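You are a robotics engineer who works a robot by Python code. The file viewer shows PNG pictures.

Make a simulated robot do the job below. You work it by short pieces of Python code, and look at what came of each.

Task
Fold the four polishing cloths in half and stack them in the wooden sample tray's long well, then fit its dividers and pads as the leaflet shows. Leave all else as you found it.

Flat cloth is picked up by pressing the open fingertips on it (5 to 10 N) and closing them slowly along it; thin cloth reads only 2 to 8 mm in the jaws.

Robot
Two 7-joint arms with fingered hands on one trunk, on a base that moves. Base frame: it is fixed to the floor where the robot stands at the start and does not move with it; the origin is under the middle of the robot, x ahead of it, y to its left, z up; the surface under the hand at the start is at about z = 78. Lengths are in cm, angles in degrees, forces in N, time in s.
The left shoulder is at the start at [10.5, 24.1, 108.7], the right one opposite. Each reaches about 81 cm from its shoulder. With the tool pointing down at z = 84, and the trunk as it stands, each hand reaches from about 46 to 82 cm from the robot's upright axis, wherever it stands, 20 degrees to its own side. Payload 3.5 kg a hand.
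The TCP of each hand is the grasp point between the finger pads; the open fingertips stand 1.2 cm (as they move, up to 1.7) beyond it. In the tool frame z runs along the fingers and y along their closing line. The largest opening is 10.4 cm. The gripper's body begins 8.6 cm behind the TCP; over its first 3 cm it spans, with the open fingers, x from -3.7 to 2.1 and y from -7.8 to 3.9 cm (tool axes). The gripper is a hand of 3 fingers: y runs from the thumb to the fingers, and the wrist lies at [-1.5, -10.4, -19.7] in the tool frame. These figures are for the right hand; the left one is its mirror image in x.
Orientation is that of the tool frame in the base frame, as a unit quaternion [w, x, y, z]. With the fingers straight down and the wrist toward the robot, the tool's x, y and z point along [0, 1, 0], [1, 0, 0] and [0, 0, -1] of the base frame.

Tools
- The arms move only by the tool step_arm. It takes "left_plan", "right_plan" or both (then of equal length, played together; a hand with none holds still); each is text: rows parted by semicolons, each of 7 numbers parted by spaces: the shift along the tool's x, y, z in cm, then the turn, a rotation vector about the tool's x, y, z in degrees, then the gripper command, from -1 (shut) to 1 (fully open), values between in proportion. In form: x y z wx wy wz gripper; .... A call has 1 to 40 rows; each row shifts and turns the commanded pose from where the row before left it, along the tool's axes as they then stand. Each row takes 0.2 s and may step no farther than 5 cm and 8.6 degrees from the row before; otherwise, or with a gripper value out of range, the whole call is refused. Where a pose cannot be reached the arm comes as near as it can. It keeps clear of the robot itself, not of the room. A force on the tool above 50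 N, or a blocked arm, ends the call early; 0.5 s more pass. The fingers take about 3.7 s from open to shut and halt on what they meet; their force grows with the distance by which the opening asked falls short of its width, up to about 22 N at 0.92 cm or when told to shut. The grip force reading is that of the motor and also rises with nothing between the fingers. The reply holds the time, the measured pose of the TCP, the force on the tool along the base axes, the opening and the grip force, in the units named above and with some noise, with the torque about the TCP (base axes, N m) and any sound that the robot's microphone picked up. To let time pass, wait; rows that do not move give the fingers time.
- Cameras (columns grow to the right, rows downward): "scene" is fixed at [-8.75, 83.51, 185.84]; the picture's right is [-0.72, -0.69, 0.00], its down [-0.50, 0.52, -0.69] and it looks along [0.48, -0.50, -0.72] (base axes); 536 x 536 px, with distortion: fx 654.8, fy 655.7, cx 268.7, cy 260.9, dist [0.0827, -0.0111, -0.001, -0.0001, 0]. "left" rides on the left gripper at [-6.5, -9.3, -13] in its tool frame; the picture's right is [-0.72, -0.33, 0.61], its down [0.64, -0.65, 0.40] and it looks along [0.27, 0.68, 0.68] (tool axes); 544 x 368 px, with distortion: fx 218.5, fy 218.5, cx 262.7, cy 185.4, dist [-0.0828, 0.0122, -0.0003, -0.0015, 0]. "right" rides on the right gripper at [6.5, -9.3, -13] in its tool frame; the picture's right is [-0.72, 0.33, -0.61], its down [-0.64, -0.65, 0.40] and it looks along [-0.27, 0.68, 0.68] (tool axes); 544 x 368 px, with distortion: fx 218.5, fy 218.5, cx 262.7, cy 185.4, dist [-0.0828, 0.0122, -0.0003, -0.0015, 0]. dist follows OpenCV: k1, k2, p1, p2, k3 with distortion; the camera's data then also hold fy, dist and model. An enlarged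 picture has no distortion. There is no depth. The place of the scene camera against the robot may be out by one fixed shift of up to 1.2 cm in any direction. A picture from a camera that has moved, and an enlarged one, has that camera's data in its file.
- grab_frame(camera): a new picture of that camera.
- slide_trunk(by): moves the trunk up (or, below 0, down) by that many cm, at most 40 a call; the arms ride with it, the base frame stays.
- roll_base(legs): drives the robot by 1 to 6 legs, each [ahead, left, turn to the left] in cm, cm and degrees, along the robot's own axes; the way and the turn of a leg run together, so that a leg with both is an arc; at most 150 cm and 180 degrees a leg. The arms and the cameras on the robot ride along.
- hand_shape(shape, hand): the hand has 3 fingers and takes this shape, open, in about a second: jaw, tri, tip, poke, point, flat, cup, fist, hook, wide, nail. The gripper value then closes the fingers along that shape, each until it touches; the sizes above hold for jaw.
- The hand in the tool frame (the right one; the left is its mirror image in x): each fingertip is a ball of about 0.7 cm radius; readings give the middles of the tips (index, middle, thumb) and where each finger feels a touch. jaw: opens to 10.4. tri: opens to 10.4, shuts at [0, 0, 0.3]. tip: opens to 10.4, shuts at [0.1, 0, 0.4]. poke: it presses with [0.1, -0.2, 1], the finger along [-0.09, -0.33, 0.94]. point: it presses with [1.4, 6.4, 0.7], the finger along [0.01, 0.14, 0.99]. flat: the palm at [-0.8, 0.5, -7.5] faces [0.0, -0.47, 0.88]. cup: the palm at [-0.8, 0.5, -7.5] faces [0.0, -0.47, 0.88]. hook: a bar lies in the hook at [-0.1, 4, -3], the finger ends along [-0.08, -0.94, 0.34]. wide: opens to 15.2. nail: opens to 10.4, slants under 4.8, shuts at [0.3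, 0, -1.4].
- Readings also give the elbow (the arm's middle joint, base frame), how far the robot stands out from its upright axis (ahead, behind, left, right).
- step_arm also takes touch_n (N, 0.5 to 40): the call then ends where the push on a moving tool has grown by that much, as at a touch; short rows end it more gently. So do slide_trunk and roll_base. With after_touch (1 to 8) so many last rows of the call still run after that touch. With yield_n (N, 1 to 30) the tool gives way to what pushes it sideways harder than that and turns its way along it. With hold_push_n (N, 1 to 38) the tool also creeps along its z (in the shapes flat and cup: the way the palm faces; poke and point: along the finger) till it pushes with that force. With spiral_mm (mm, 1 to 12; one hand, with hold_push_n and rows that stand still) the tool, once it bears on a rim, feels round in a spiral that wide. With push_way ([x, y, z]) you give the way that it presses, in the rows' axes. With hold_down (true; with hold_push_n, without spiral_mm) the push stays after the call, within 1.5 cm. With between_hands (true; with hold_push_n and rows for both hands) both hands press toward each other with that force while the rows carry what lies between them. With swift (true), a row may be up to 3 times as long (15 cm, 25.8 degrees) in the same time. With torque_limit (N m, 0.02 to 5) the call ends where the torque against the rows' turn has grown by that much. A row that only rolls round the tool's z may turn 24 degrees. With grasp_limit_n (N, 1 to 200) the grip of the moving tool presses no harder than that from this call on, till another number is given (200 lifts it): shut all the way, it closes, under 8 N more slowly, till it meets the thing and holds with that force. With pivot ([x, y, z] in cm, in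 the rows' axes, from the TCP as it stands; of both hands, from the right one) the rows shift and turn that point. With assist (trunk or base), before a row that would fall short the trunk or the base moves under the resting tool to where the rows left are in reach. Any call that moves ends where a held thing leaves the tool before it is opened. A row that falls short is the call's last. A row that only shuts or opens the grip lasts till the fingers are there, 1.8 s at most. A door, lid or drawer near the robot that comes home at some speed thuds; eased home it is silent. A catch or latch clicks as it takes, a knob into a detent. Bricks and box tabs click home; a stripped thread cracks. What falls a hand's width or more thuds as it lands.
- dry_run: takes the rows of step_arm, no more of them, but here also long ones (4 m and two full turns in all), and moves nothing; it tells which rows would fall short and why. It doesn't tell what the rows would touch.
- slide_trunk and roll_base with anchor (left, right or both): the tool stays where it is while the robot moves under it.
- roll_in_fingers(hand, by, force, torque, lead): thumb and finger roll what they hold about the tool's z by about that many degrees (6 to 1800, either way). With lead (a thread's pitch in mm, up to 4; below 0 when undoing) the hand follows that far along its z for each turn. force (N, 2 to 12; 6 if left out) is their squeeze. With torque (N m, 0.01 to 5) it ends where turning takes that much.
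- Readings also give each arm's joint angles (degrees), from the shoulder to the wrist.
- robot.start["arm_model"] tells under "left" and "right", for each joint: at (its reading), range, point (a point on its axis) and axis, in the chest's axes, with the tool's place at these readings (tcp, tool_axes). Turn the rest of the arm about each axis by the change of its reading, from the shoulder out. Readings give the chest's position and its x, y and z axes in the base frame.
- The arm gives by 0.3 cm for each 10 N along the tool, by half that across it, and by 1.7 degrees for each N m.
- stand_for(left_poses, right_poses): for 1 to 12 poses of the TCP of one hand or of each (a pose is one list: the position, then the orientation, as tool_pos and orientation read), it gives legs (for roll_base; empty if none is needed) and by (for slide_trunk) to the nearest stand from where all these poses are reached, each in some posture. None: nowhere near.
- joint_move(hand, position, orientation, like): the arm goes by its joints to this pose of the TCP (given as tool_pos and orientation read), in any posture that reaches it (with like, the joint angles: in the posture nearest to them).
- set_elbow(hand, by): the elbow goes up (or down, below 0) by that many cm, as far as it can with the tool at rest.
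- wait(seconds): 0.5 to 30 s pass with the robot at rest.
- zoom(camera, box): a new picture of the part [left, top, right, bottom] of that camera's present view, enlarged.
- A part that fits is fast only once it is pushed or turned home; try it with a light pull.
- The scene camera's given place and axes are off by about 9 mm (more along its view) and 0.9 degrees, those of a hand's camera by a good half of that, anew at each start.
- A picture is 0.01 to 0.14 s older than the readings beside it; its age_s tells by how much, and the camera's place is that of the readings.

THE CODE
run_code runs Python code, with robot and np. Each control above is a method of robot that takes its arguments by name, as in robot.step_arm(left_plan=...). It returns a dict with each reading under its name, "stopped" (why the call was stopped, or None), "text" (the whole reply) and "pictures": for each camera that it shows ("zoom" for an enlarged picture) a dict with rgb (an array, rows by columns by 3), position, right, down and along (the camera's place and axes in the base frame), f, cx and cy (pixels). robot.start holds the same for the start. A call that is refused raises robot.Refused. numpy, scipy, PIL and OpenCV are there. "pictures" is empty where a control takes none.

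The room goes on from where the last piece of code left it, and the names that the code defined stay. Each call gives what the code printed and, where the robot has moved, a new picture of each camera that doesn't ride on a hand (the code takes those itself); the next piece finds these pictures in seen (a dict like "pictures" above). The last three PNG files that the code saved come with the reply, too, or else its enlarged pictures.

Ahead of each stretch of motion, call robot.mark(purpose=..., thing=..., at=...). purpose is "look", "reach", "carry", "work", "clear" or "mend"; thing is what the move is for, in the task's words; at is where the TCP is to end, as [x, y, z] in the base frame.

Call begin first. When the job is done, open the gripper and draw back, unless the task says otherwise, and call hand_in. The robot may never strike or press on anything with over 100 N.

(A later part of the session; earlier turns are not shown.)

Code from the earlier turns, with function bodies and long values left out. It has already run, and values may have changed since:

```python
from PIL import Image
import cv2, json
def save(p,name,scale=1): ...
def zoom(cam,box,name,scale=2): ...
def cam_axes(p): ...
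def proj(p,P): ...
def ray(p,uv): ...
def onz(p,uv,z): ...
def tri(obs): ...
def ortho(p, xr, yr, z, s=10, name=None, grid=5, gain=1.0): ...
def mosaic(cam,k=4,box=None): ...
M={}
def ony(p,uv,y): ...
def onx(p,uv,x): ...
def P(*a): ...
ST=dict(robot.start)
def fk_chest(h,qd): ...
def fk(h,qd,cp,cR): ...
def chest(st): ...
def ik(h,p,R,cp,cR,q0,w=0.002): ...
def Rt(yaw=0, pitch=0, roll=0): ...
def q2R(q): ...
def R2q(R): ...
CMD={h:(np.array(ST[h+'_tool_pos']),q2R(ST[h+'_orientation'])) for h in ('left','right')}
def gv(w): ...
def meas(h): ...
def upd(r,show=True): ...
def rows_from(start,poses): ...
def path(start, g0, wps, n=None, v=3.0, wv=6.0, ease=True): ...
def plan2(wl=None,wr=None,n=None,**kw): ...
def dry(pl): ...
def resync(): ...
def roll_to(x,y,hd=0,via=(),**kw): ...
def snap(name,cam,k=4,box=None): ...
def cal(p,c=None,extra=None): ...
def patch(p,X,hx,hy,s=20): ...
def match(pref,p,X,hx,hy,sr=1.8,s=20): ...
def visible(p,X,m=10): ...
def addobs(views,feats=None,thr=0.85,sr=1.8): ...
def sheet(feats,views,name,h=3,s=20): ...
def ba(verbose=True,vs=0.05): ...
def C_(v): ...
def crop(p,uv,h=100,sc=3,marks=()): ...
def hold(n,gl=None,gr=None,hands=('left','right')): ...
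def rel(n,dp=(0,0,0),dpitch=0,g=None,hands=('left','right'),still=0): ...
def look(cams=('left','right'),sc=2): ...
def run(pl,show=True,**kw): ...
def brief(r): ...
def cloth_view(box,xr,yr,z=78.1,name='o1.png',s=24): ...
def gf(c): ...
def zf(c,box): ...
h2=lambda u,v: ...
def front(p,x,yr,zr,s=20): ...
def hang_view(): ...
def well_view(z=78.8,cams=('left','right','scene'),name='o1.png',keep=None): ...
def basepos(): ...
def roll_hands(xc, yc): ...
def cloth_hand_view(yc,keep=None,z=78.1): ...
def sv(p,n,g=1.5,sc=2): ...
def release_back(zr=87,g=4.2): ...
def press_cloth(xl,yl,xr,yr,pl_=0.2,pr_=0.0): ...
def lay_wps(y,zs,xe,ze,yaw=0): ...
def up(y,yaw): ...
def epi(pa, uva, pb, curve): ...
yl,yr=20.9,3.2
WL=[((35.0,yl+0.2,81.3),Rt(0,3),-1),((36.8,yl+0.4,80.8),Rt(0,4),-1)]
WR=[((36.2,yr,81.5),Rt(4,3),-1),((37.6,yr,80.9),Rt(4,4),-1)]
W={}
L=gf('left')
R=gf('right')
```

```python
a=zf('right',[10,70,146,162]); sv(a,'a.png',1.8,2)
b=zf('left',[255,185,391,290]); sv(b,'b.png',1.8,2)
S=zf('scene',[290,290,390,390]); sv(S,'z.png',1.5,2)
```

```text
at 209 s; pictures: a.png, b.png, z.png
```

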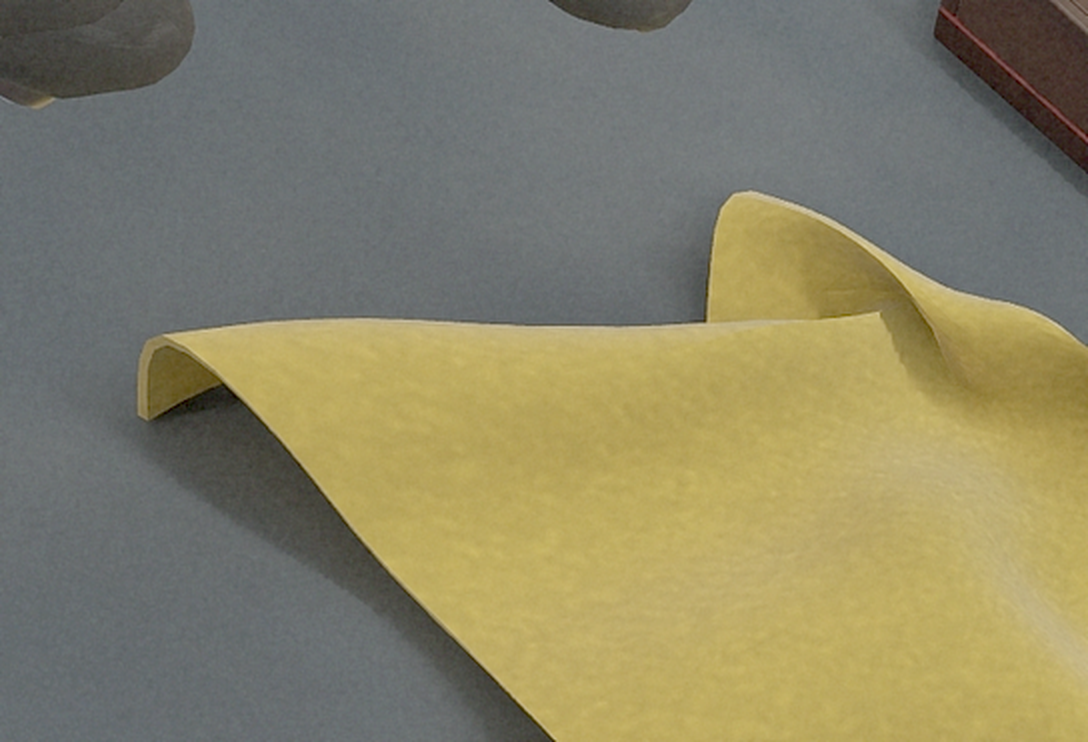

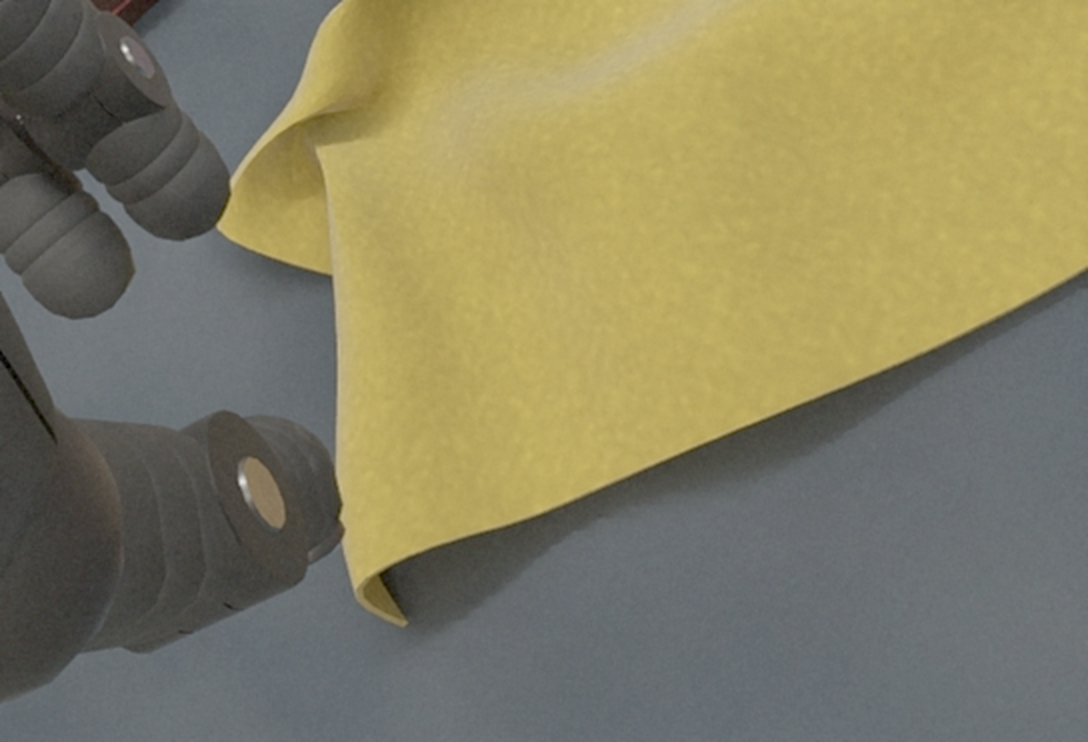

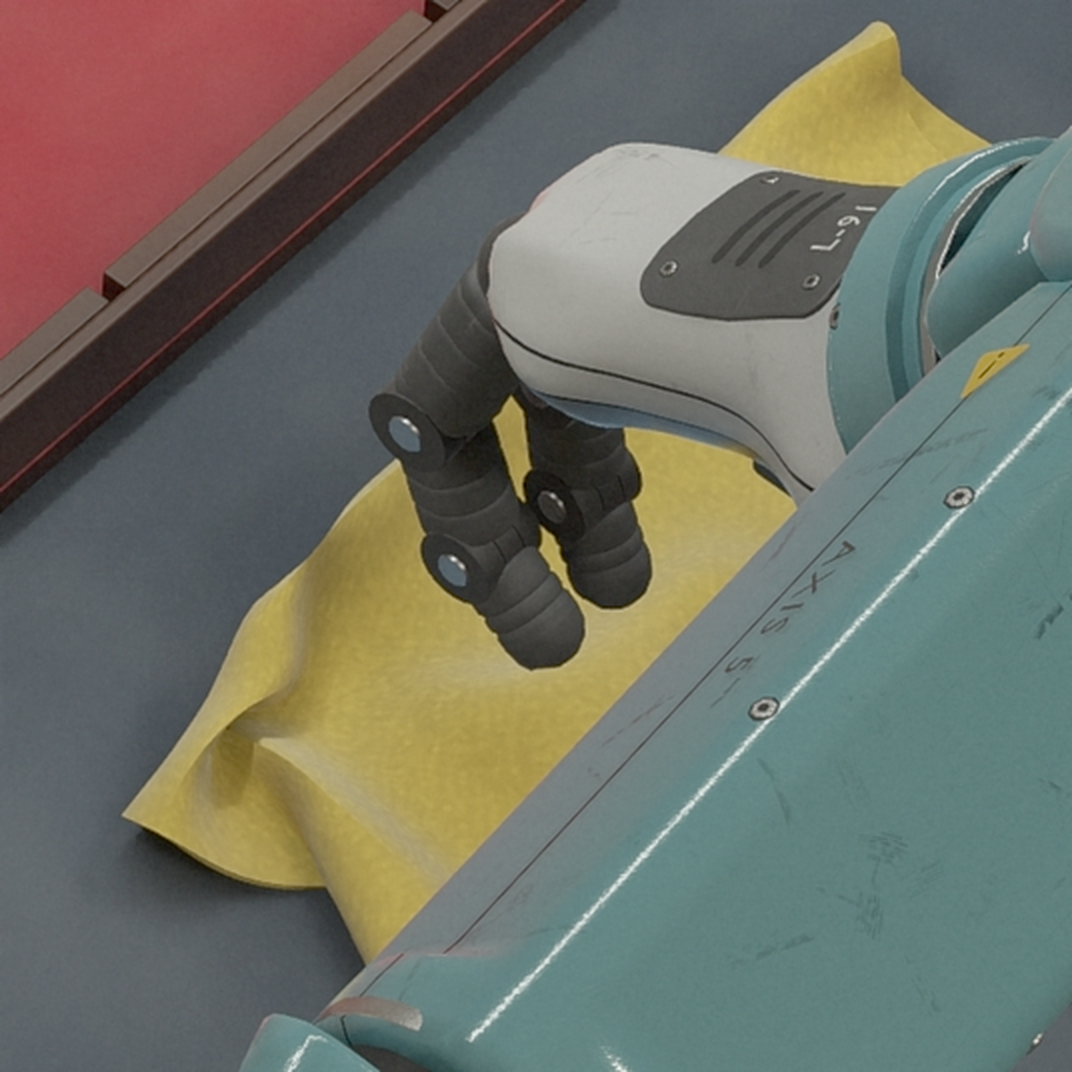

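```python
robot.mark(purpose="reach",thing="near edge of the yellow polishing cloth",at=[28.8,14,79.3])
g=gv(2.3)
run(plan2([((29.7,23.0,81.8),Rt(-7,2),g)],[((27.7,5.0,81.8),Rt(-7,2),g)],n=7))
def tips(h):
    p,Rm=meas(h); return [p+Rm@np.array(t) for t in ST[h+'_fingertips']]
def edge_view(xr,yr,z=78.1,s=36,name='o1.png'):
    ims=[]
    for c in('left','right'):
        box={'left':[200,100,544,368],'right':[0,100,344,368]}[c]
        snap('tt',c,4,box); im=ortho(C_('tt'),xr,yr,z,s,None,gain=1.3,grid=1); M.pop('tt')
        im=np.ascontiguousarray(im)
        for h in('left','right'):
            for t in tips(h): cv2.circle(im,(int((yr[1]-t[1])*s),int((xr[1]-t[0])*s)),int(0.3*s),(255,0,0),1)
        ims.append(im)
    Image.fromarray(np.vstack(ims)).save(name)
edge_view((23,36),(-1,28))
print([np.round(t,2) for h in('left','right') for t in tips(h)])
```

```text
t 211.4 stopped: None base [-20.88, 9.01, -0.2]
  left [29.6, 22.93, 81.89] ypr [-7.   1.8 -0.1] F [0.0, -0.2, 0.5] w 2.24 gf 0.1
  right [27.64, 5.04, 81.74] ypr [-7.1  1.8 -0.1] F [-0.1, 0.1, 0.6] w 2.24 gf 0.1
[array([31.44, 22.12, 81.51]), array([31.58, 23.79, 81.5 ]), array([27.66, 23.23, 81.57]), array([29.69,  5.47, 81.47]), array([29.46,  3.68, 81.47]), array([25.6 ,  5.29, 81.41])]
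at 211 s; pictures: scene, o1.png
```

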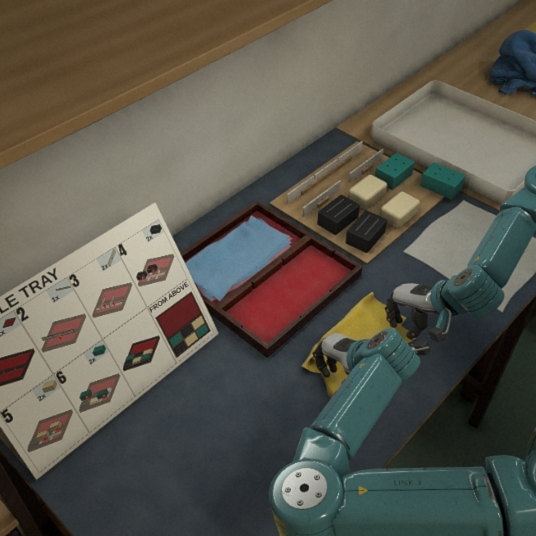

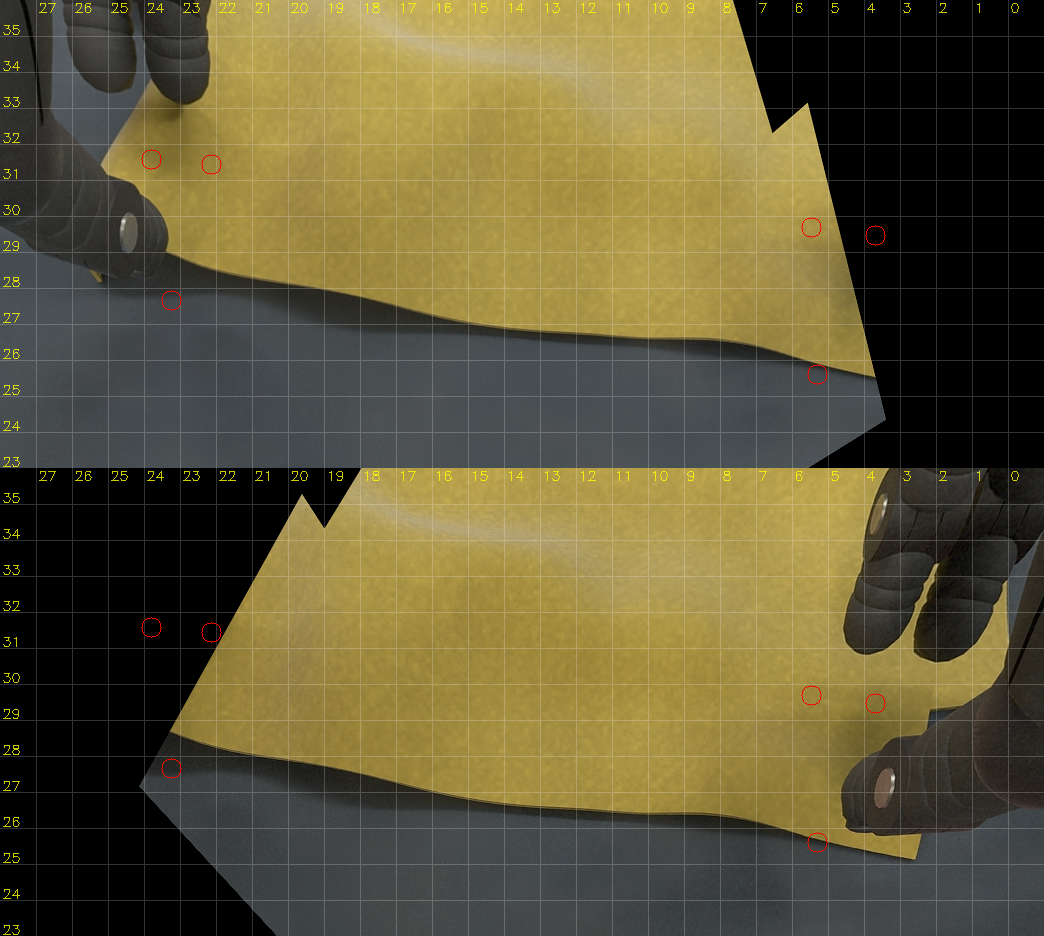

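```python
gl,gr=gv(2.3),gv(1.95)
run(plan2([((30.45,22.9,80.8),Rt(-7,2),gl),((30.5,22.9,79.5),Rt(-7,2),gl)],[((27.8,5.0,80.8),Rt(-7,2),gr),((27.8,5.0,79.5),Rt(-7,2),gr)],n=5),False)
r=run(hold(3),hold_push_n=8)
for h in('left','right'): print(r[h+'_ft_torque'],r[h+'_fingertips'],r.get(h+'_touch'))
L=gf('left');R=gf('right')
a=zf('left',[215,170,351,262]); sv(a,'a.png',1.6,2)
b=zf('right',[190,170,326,262]); sv(b,'b.png',1.6,2)
```

```text
t 213.7 stopped: None base [-20.89, 9.01, -0.2]
  left [30.48, 22.94, 79.37] ypr [-7.   1.9 -0.1] F [-0.5, 1.0, 8.8] w 2.21 gf 0.1
  right [27.72, 5.07, 79.27] ypr [-7.2  1.9  0.1] F [-0.7, -1.6, 11.0] w 2.01 gf 0.0
   left_mean force : [-0.25, 0.53, 5.9]
   left_touch : [None, None, [-0.35, -2.32, 1.16]]
   right_mean force : [-0.5, -0.76, 5.78]
   right_touch : [None, None, [0.26, -2.11, 1.26]]
[0.04, 0.11, 0.02] [[-0.58, 1.91, 0.44], [1.09, 1.85, 0.45], [0.06, -1.97, 0.26]] [None, None, [-0.35, -2.32, 1.16]]
[0.01, 0.12, -0.03] [[0.61, 1.71, 0.31], [-1.08, 1.69, 0.47], [0.02, -1.84, 0.25]] [None, None, [0.26, -2.11, 1.26]]
at 214 s; pictures: scene, a.png, b.png
```

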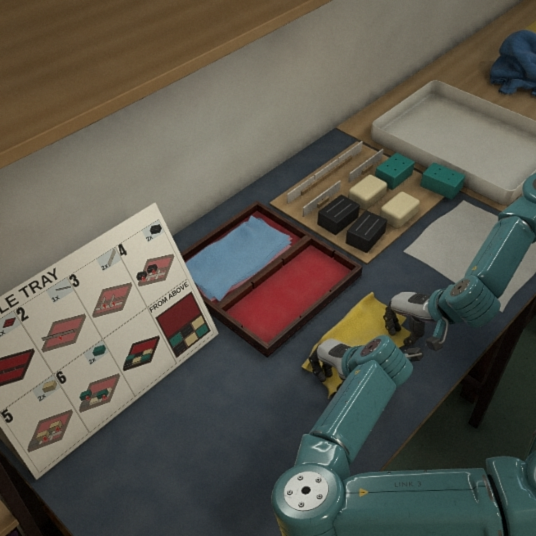

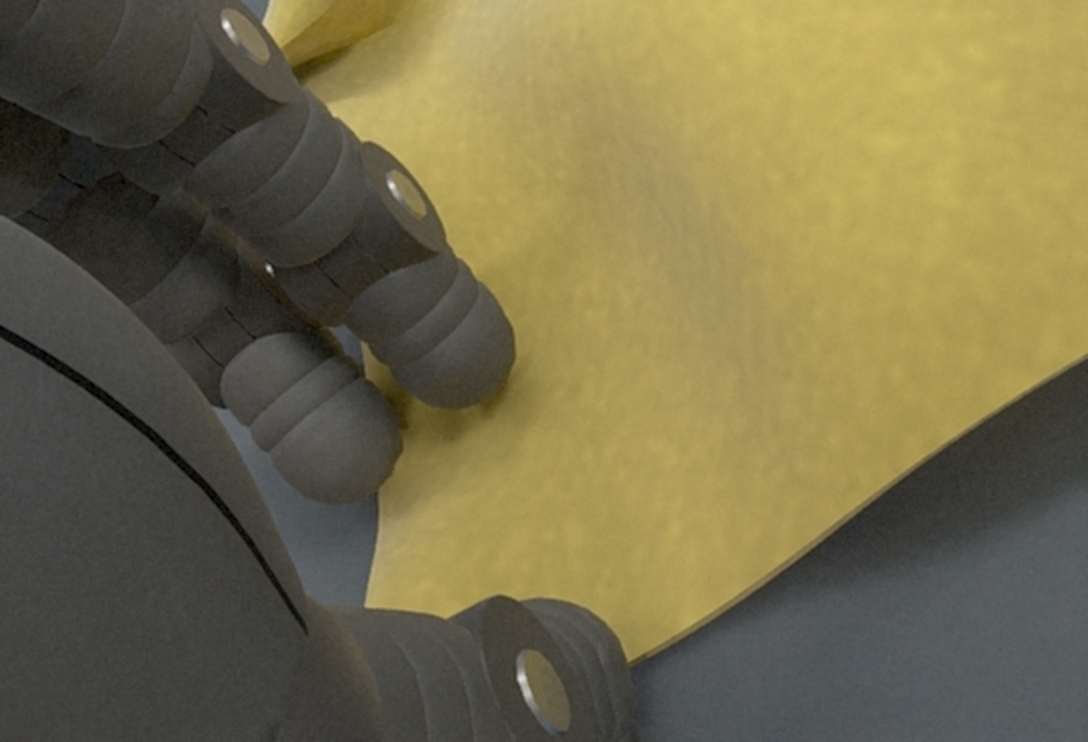

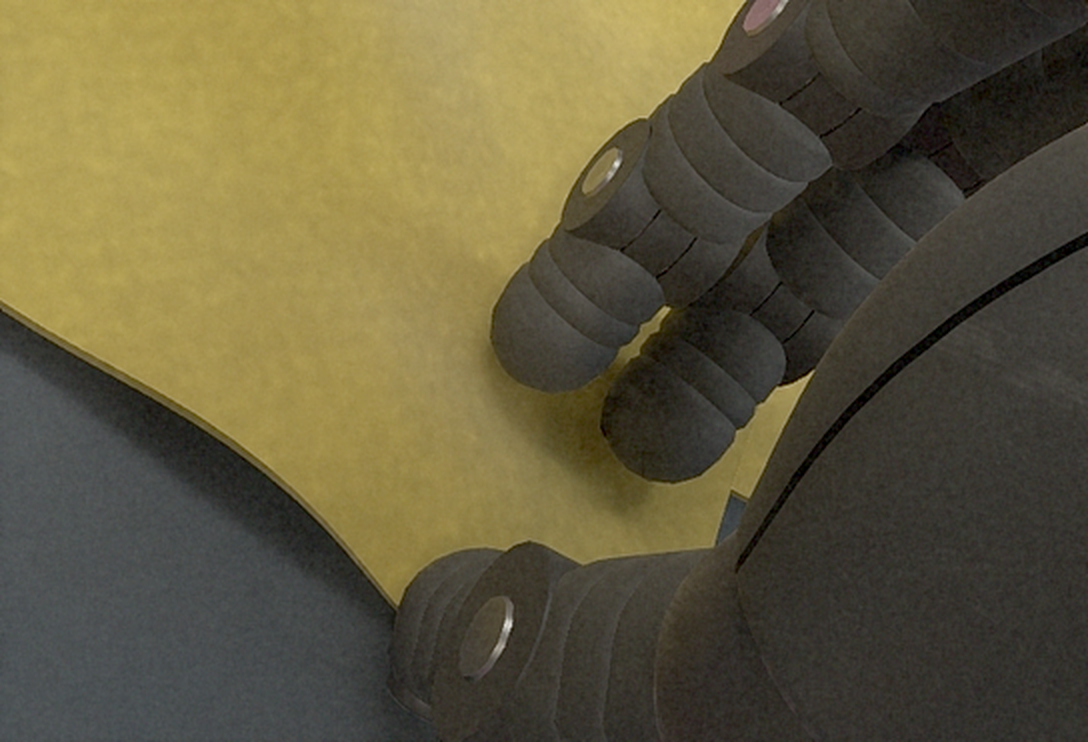

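```python
robot.mark(purpose="reach",thing="pinch the near edge of the yellow polishing cloth",at=[29.8,14,79.3])
r=run(rel(7,dp=(0.8,-0.1,0),g=-1,still=3),hold_push_n=8)
for h in('left','right'): print(r[h+'_ft_torque'],r[h+'_fingertips'],r.get(h+'_touch'))
a=zf('left',[215,170,351,262]); sv(a,'a.png',1.6,2)
b=zf('right',[190,170,326,262]); sv(b,'b.png',1.6,2)
```

```text
t 216.3 stopped: None base [-20.88, 9.01, -0.2]
  left [31.28, 22.7, 79.22] ypr [-7.2  2.1 -0.2] F [-2.7, -1.3, 8.6] w 0.82 gf 21.7
  right [28.51, 5.18, 79.19] ypr [-6.9  2.2  0.4] F [-1.7, 3.4, 7.5] w 0.59 gf 21.9
   left_mean force : [-2.8, -0.82, 8.8]
   right_mean force : [-3.23, 1.33, 8.2]
[0.0, 0.01, 0.0] [[-0.69, 1.0, 0.31], [1.1, 0.62, 0.14], [-0.17, -0.58, 0.09]] None
[-0.02, -0.03, -0.01] [[0.2, 0.8, 0.3], [-1.07, 0.6, 0.24], [-0.13, -0.62, 0.05]] None
at 216 s; pictures: scene, a.png, b.png
```

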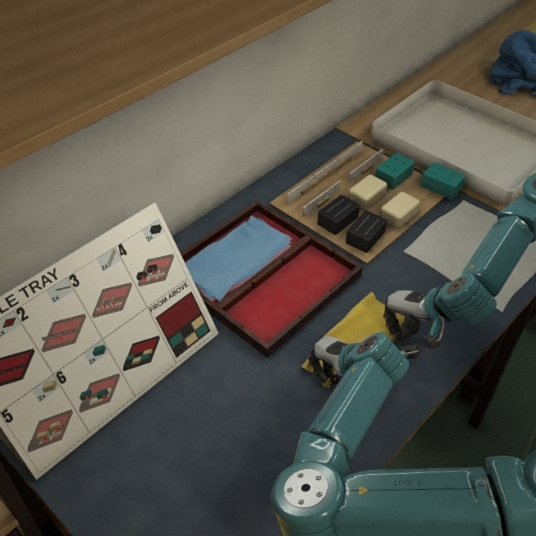

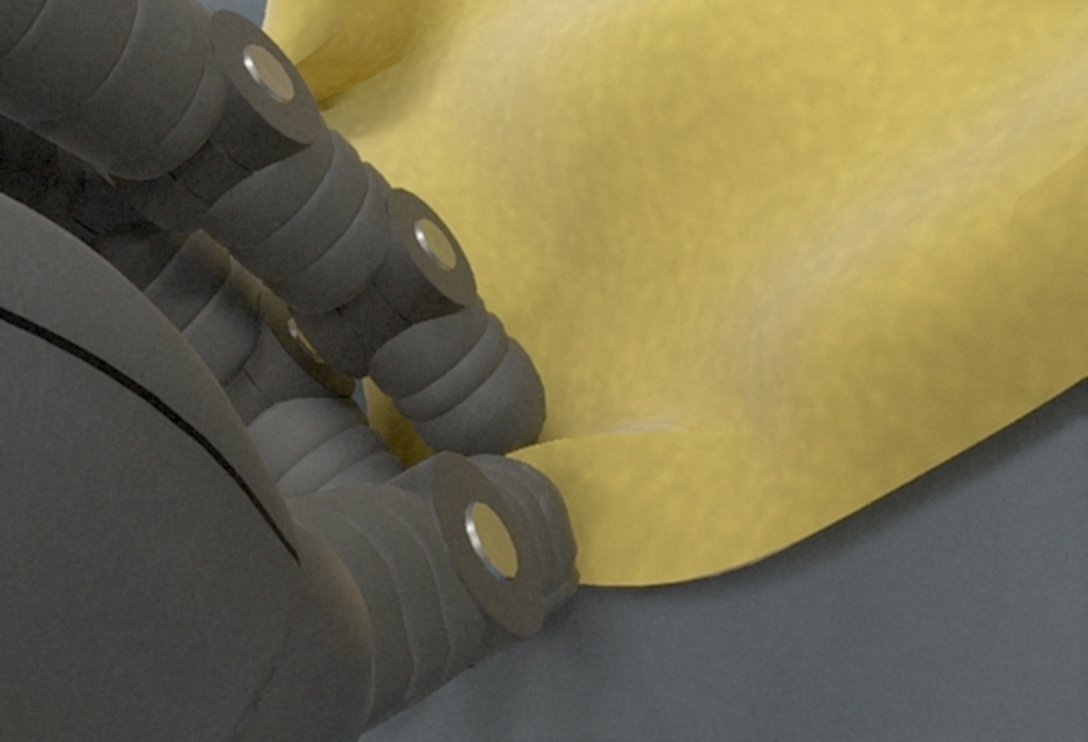

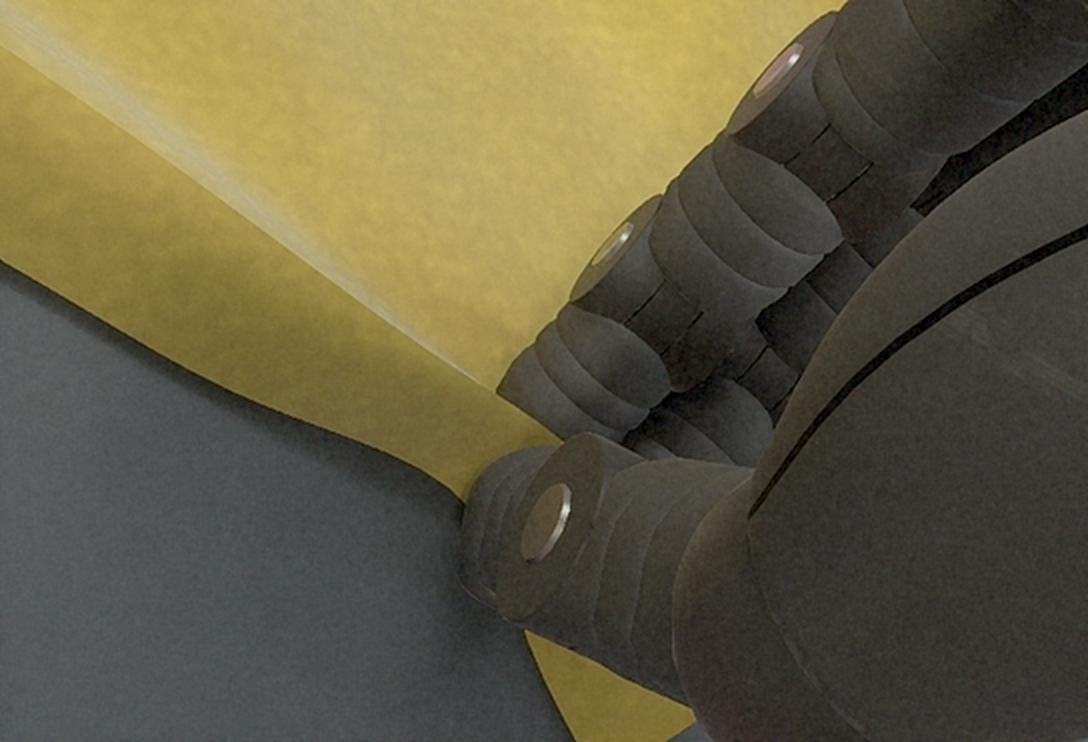

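```python
robot.mark(purpose="carry",thing="yellow polishing cloth",at=[36,13,105])
WL=[((31.4,22.7,81.5),Rt(-7,2),-1),((32.5,22.4,85.5),Rt(-4,1),-1),((34,22.1,89.5),Rt(0,0),-1)]
WR=[((28.8,5.1,81.5),Rt(-7,2),-1),((31.0,4.6,85.5),Rt(-4,1),-1),((34,4.1,89.5),Rt(0,0),-1)]
r=run(plan2(WL,WR,v=1.3))
L=gf('left');R=gf('right')
sv(L,'l.png');sv(R,'r.png')
```

```text
t 219.4 stopped: None base [-20.88, 9.01, -0.2]
  left [34.08, 22.22, 89.15] ypr [ 0.2 -0.2  0.5] F [0.1, 0.0, 0.0] w 0.46 gf 22.2
  right [34.14, 3.98, 89.07] ypr [-0.2 -0.1 -0.1] F [0.0, 0.5, 0.2] w 0.46 gf 21.6
at 219 s; pictures: scene, l.png, r.png
```

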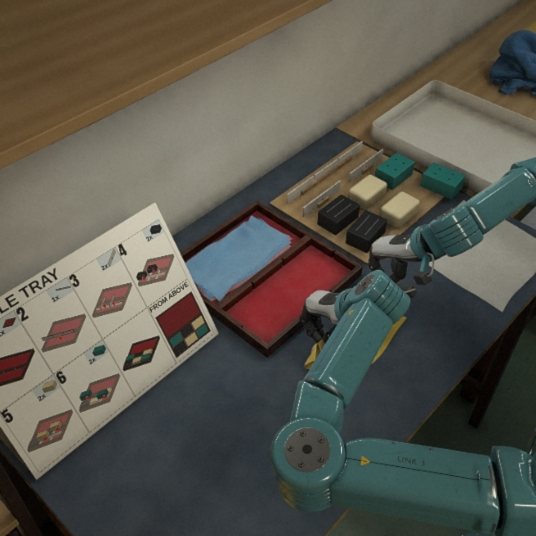

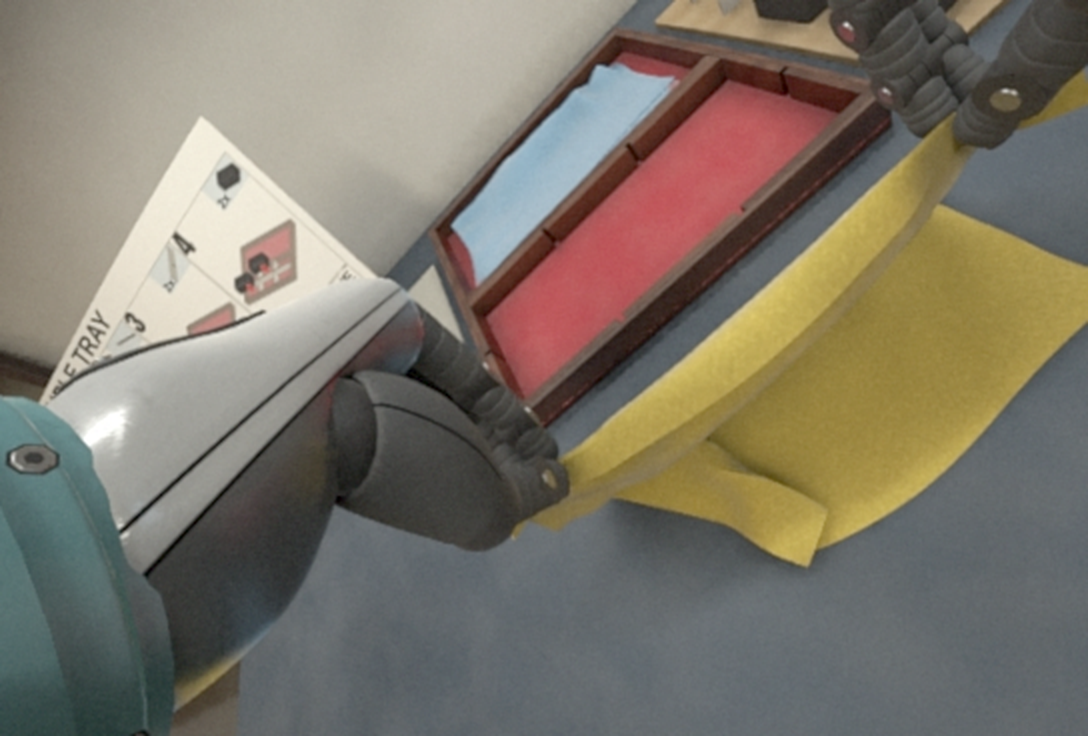

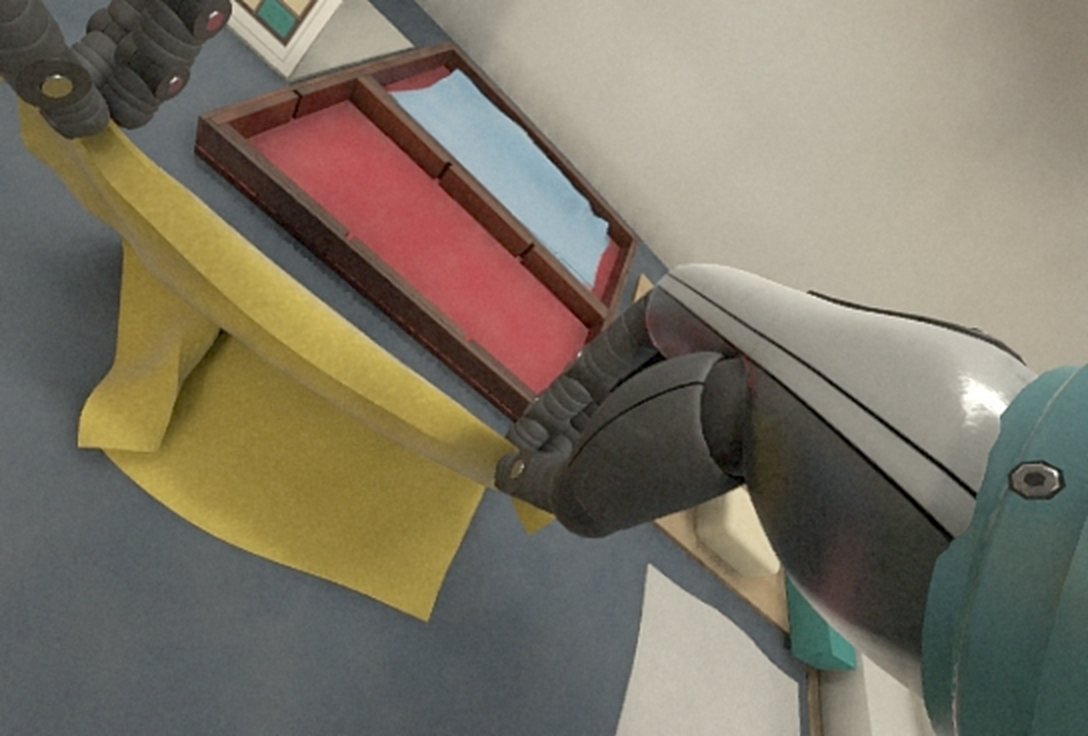

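```python
CMD['left']=(CMD['left'][0],CMD['left'][1]); 
WL=[((36,22.2,96),Rt(0,0),-1),((37,22.2,106),Rt(0,0),-1)]
WR=[((36,4.0,96),Rt(0,0),-1),((37,4.0,106),Rt(0,0),-1)]
r=run(plan2(WL,WR,v=2.0))
L=gf('left');R=gf('right')
sv(L,'l.png');sv(R,'r.png')
S=zf('scene',[260,190,420,350]); sv(S,'z.png',1.4,2)
```

```text
t 222.5 stopped: None base [-20.88, 9.01, -0.2]
  left [37.05, 22.24, 105.98] ypr [ 0.2 -0.1 -0.2] F [0.3, -0.2, -0.1] w 0.46 gf 21.7
  right [37.03, 4.02, 106.02] ypr [ 0.2 -0.1 -0.1] F [-0.4, 0.1, -0.8] w 0.46 gf 21.7
at 224 s; pictures: scene, l.png, r.png, z.png
```

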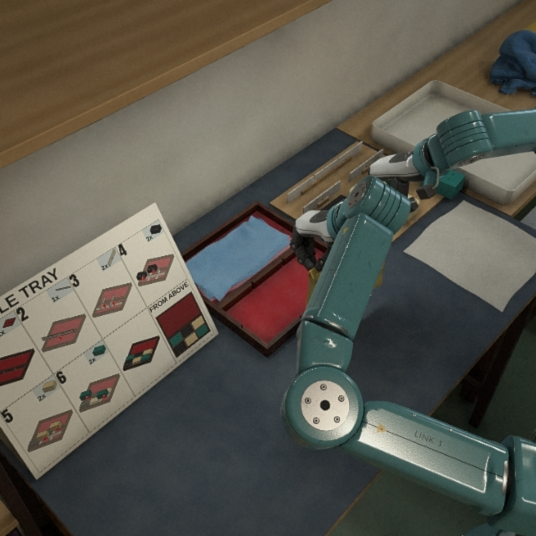

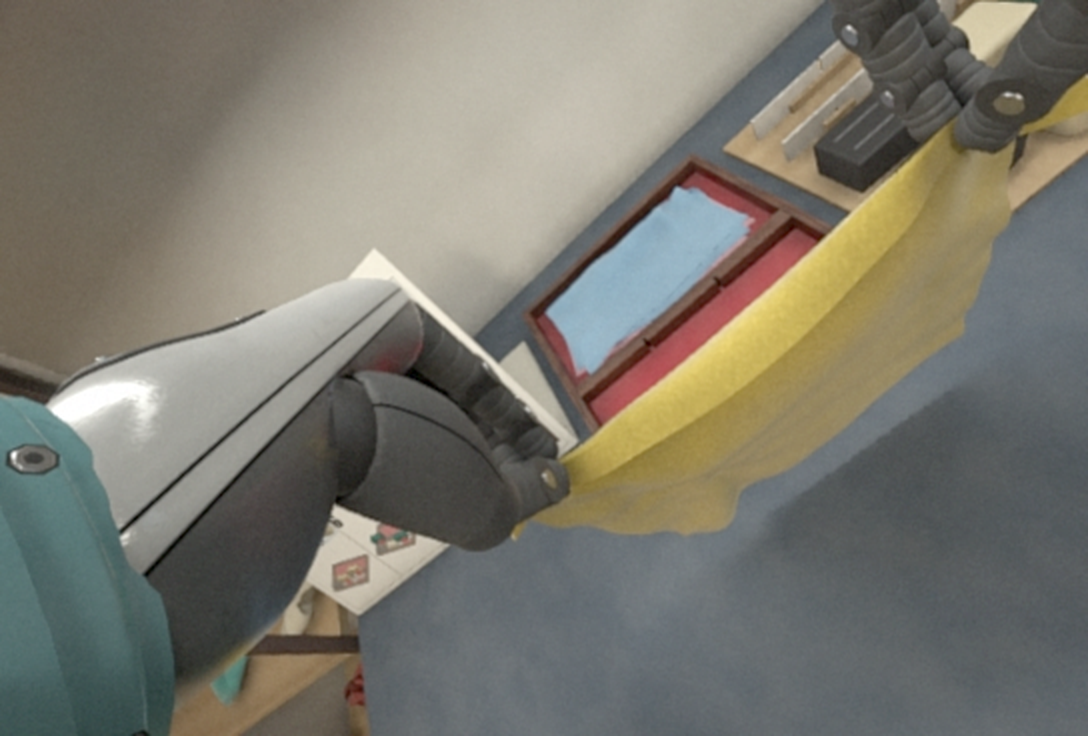

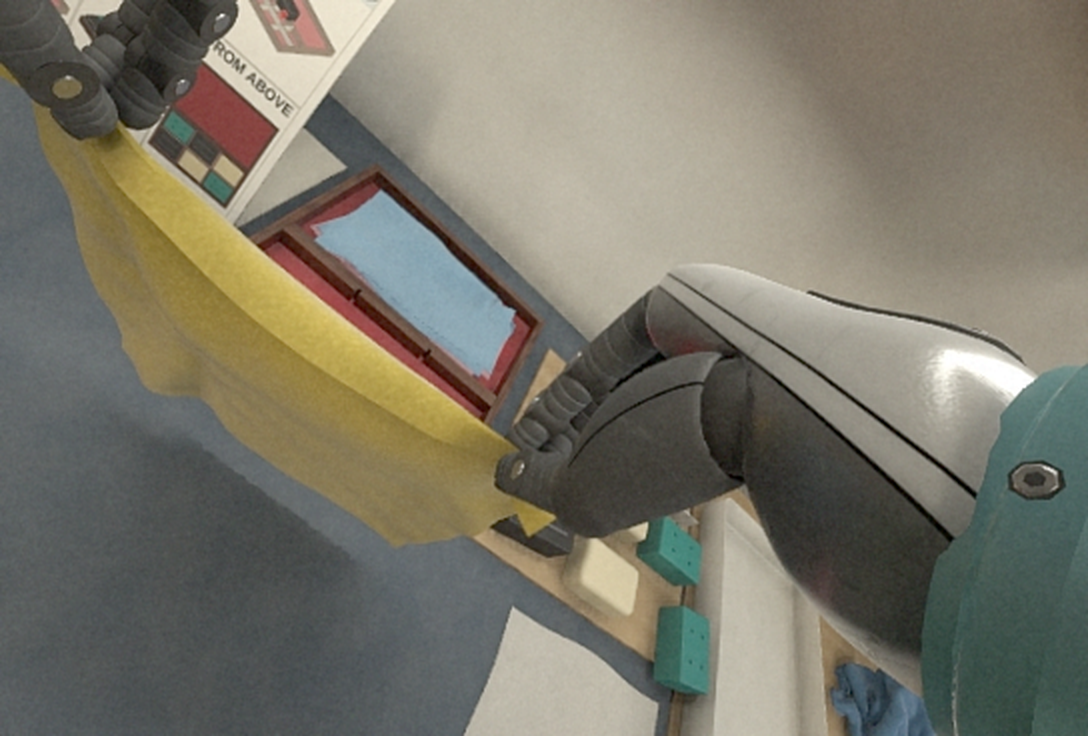

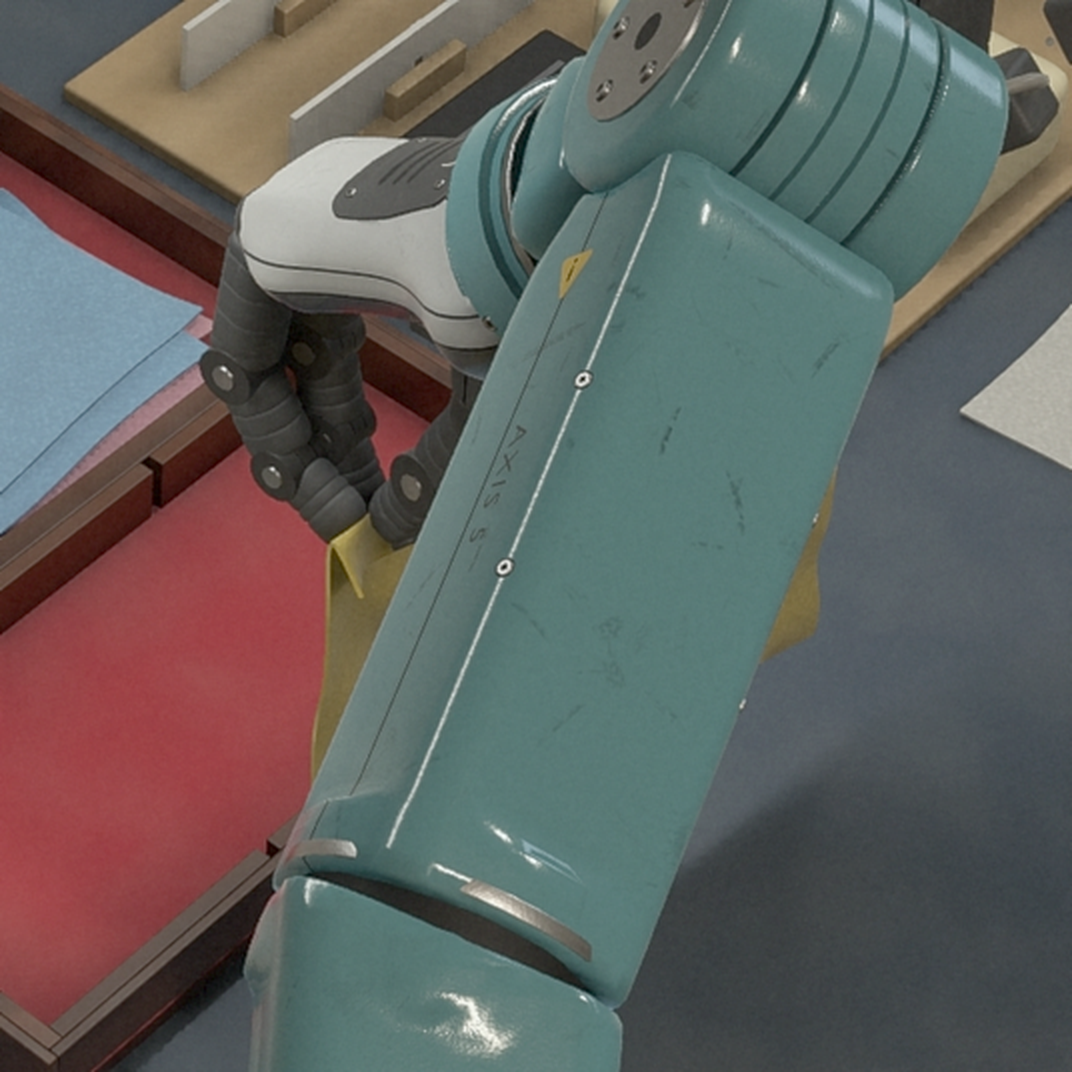

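```python
L=gf('left');R=gf('right')
a=zf('left',[240,60,544,280]); sv(a,'a.png',1.6,2)
b=zf('right',[0,50,330,290]); sv(b,'b.png',1.6,2)
Image.fromarray(np.hstack([front(p,37,(-4,30),(80,108),18) for p in (L,R)])).save('o1.png')
```

```text
at 225 s; pictures: a.png, b.png, o1.png
```

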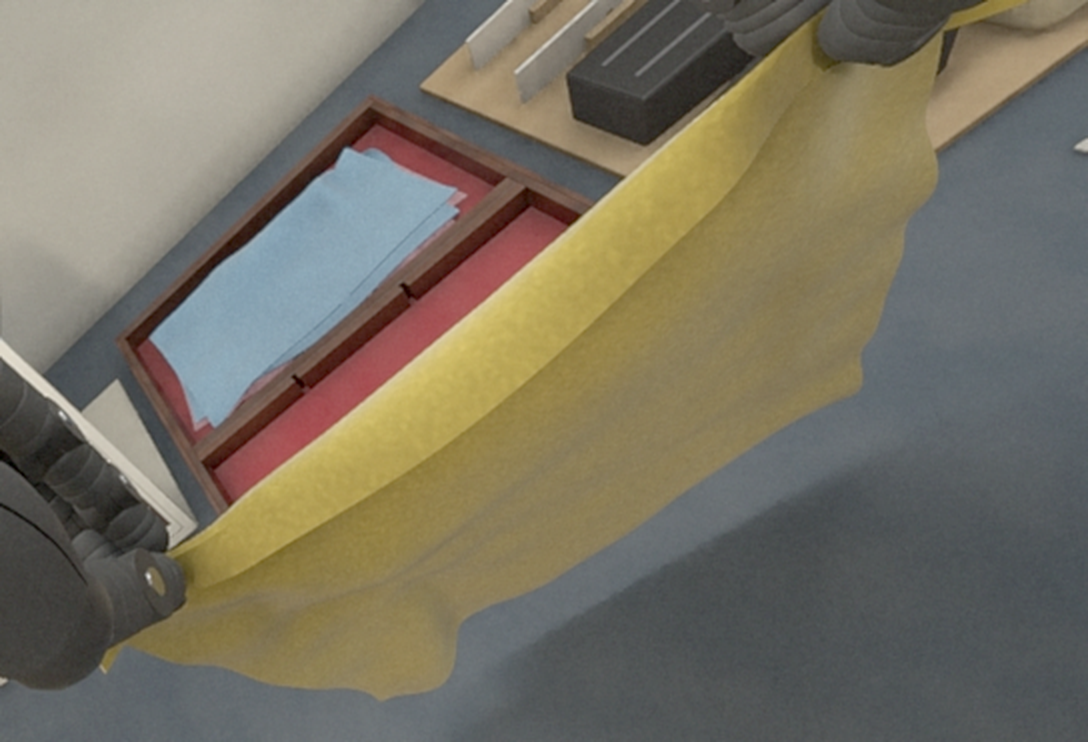

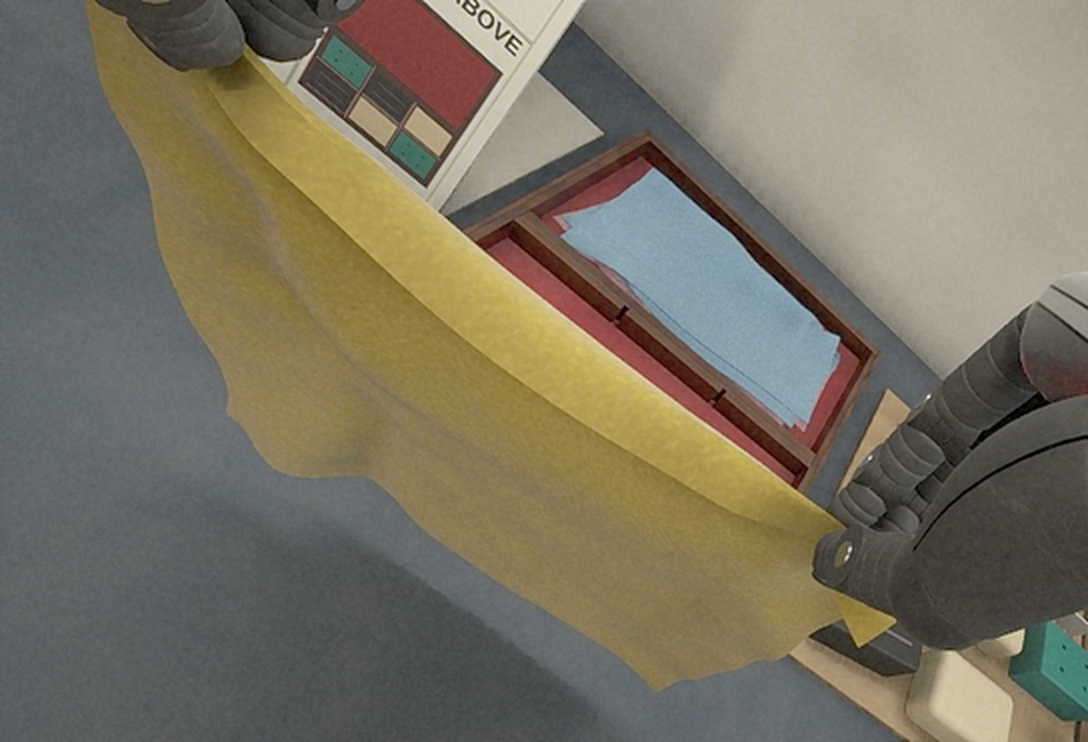

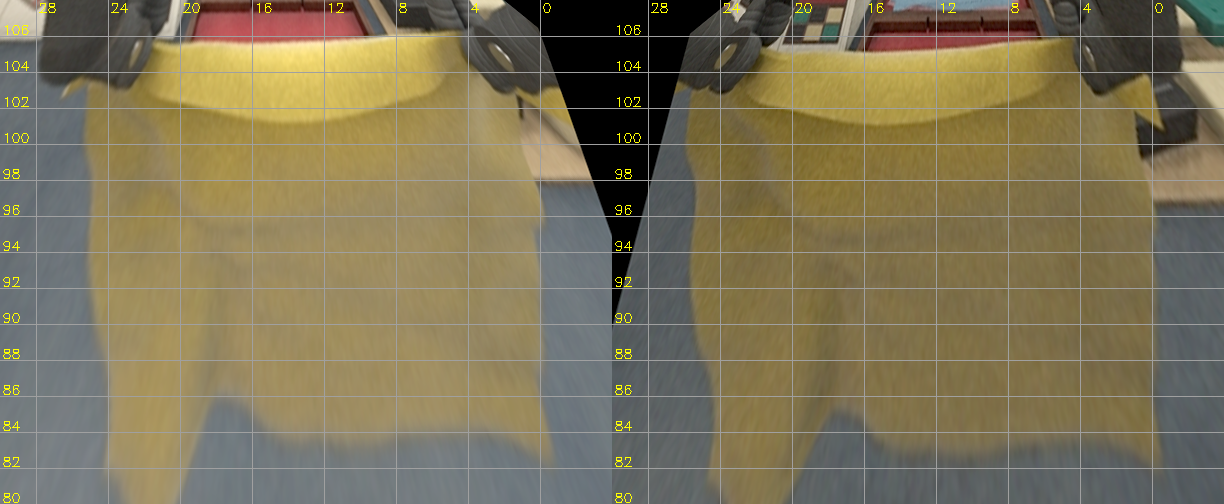

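```python
print(tri([(a,h2(380,699)),(b,h2(228,412))]),tri([(a,h2(860,385)),(b,h2(658,690))]),tri([(a,h2(440,685)),(b,h2(285,472))]),tri([(a,h2(465,620)),(b,h2(370,478))]))
print(ST['left_elbow'],ST['right_elbow'])
robot.mark(purpose="carry",thing="yellow polishing cloth",at=[67,13,97.5])
roll_to(-2.5,8.6)
yl,yr=22.05,3.85
def both(xz,yl,yr,pitch=0,g=-1,yawl=0,yawr=0,dxr=0):
    P=pitch if hasattr(pitch,'__len__') else [pitch]*len(xz)
    return [((x,yl,z),Rt(yawl,p),g) for (x,z),p in zip(xz,P)],[((x+dxr,yr,z),Rt(yawr,p),g) for (x,z),p in zip(xz,P)]
WL,WR=both([(59.3,105.0),(61.6,102.7),(64.6,100.2),(67.5,97.8)],yl,yr)
pl=plan2(WL,WR,v=1.1); dry(pl)
run(pl)
L=gf('left');R=gf('right')
sv(L,'l.png');sv(R,'r.png'); well_view(79.8,('left','right'))
```

```text
(array([36.52, 23.69, 83.84]), [0.1, 0.1]) (array([36.52,  0.17, 84.54]), [0.07, 0.07]) (array([36.57, 21.39, 79.9 ]), [0.01, 0.01]) (array([37.7 , 18.03, 82.95]), [0.04, 0.04])
[16.0, 47.1, 114.4] [17.6, -22.6, 117.3]
t 227.2 stopped: None base [-2.29, 8.78, 0.1]
  left [55.34, 22.22, 105.91] ypr [ 0.5 -0.2 -0.2] F [0.2, -0.2, 0.0] w 0.46 gf 21.7
  right [55.46, 4.01, 105.95] ypr [ 0.5 -0.1 -0.1] F [-0.1, 0.4, -0.3] w 0.46 gf 21.8
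every row is in reach
left fingertips at the last pose, as now bent (base frame): [[68.4, 21.9, 97.4], [68.0, 23.1, 97.6], [66.9, 22.0, 97.7]]
right fingertips at the last pose, as now bent (base frame): [[68.4, 4.0, 97.4], [68.2, 2.8, 97.6], [67.0, 3.8, 97.7]]
t 232.1 stopped: None base [-2.24, 8.78, 0.1]
  left [67.4, 22.06, 97.86] ypr [0.1 0.1 0.1] F [0.0, -0.1, 0.0] w 0.46 gf 22.2
  right [67.52, 3.84, 97.85] ypr [ 0.2 -0.2 -0.1] F [0.2, 0.1, -0.3] w 0.46 gf 21.7
at 232 s; pictures: scene, l.png, r.png, o1.png
```

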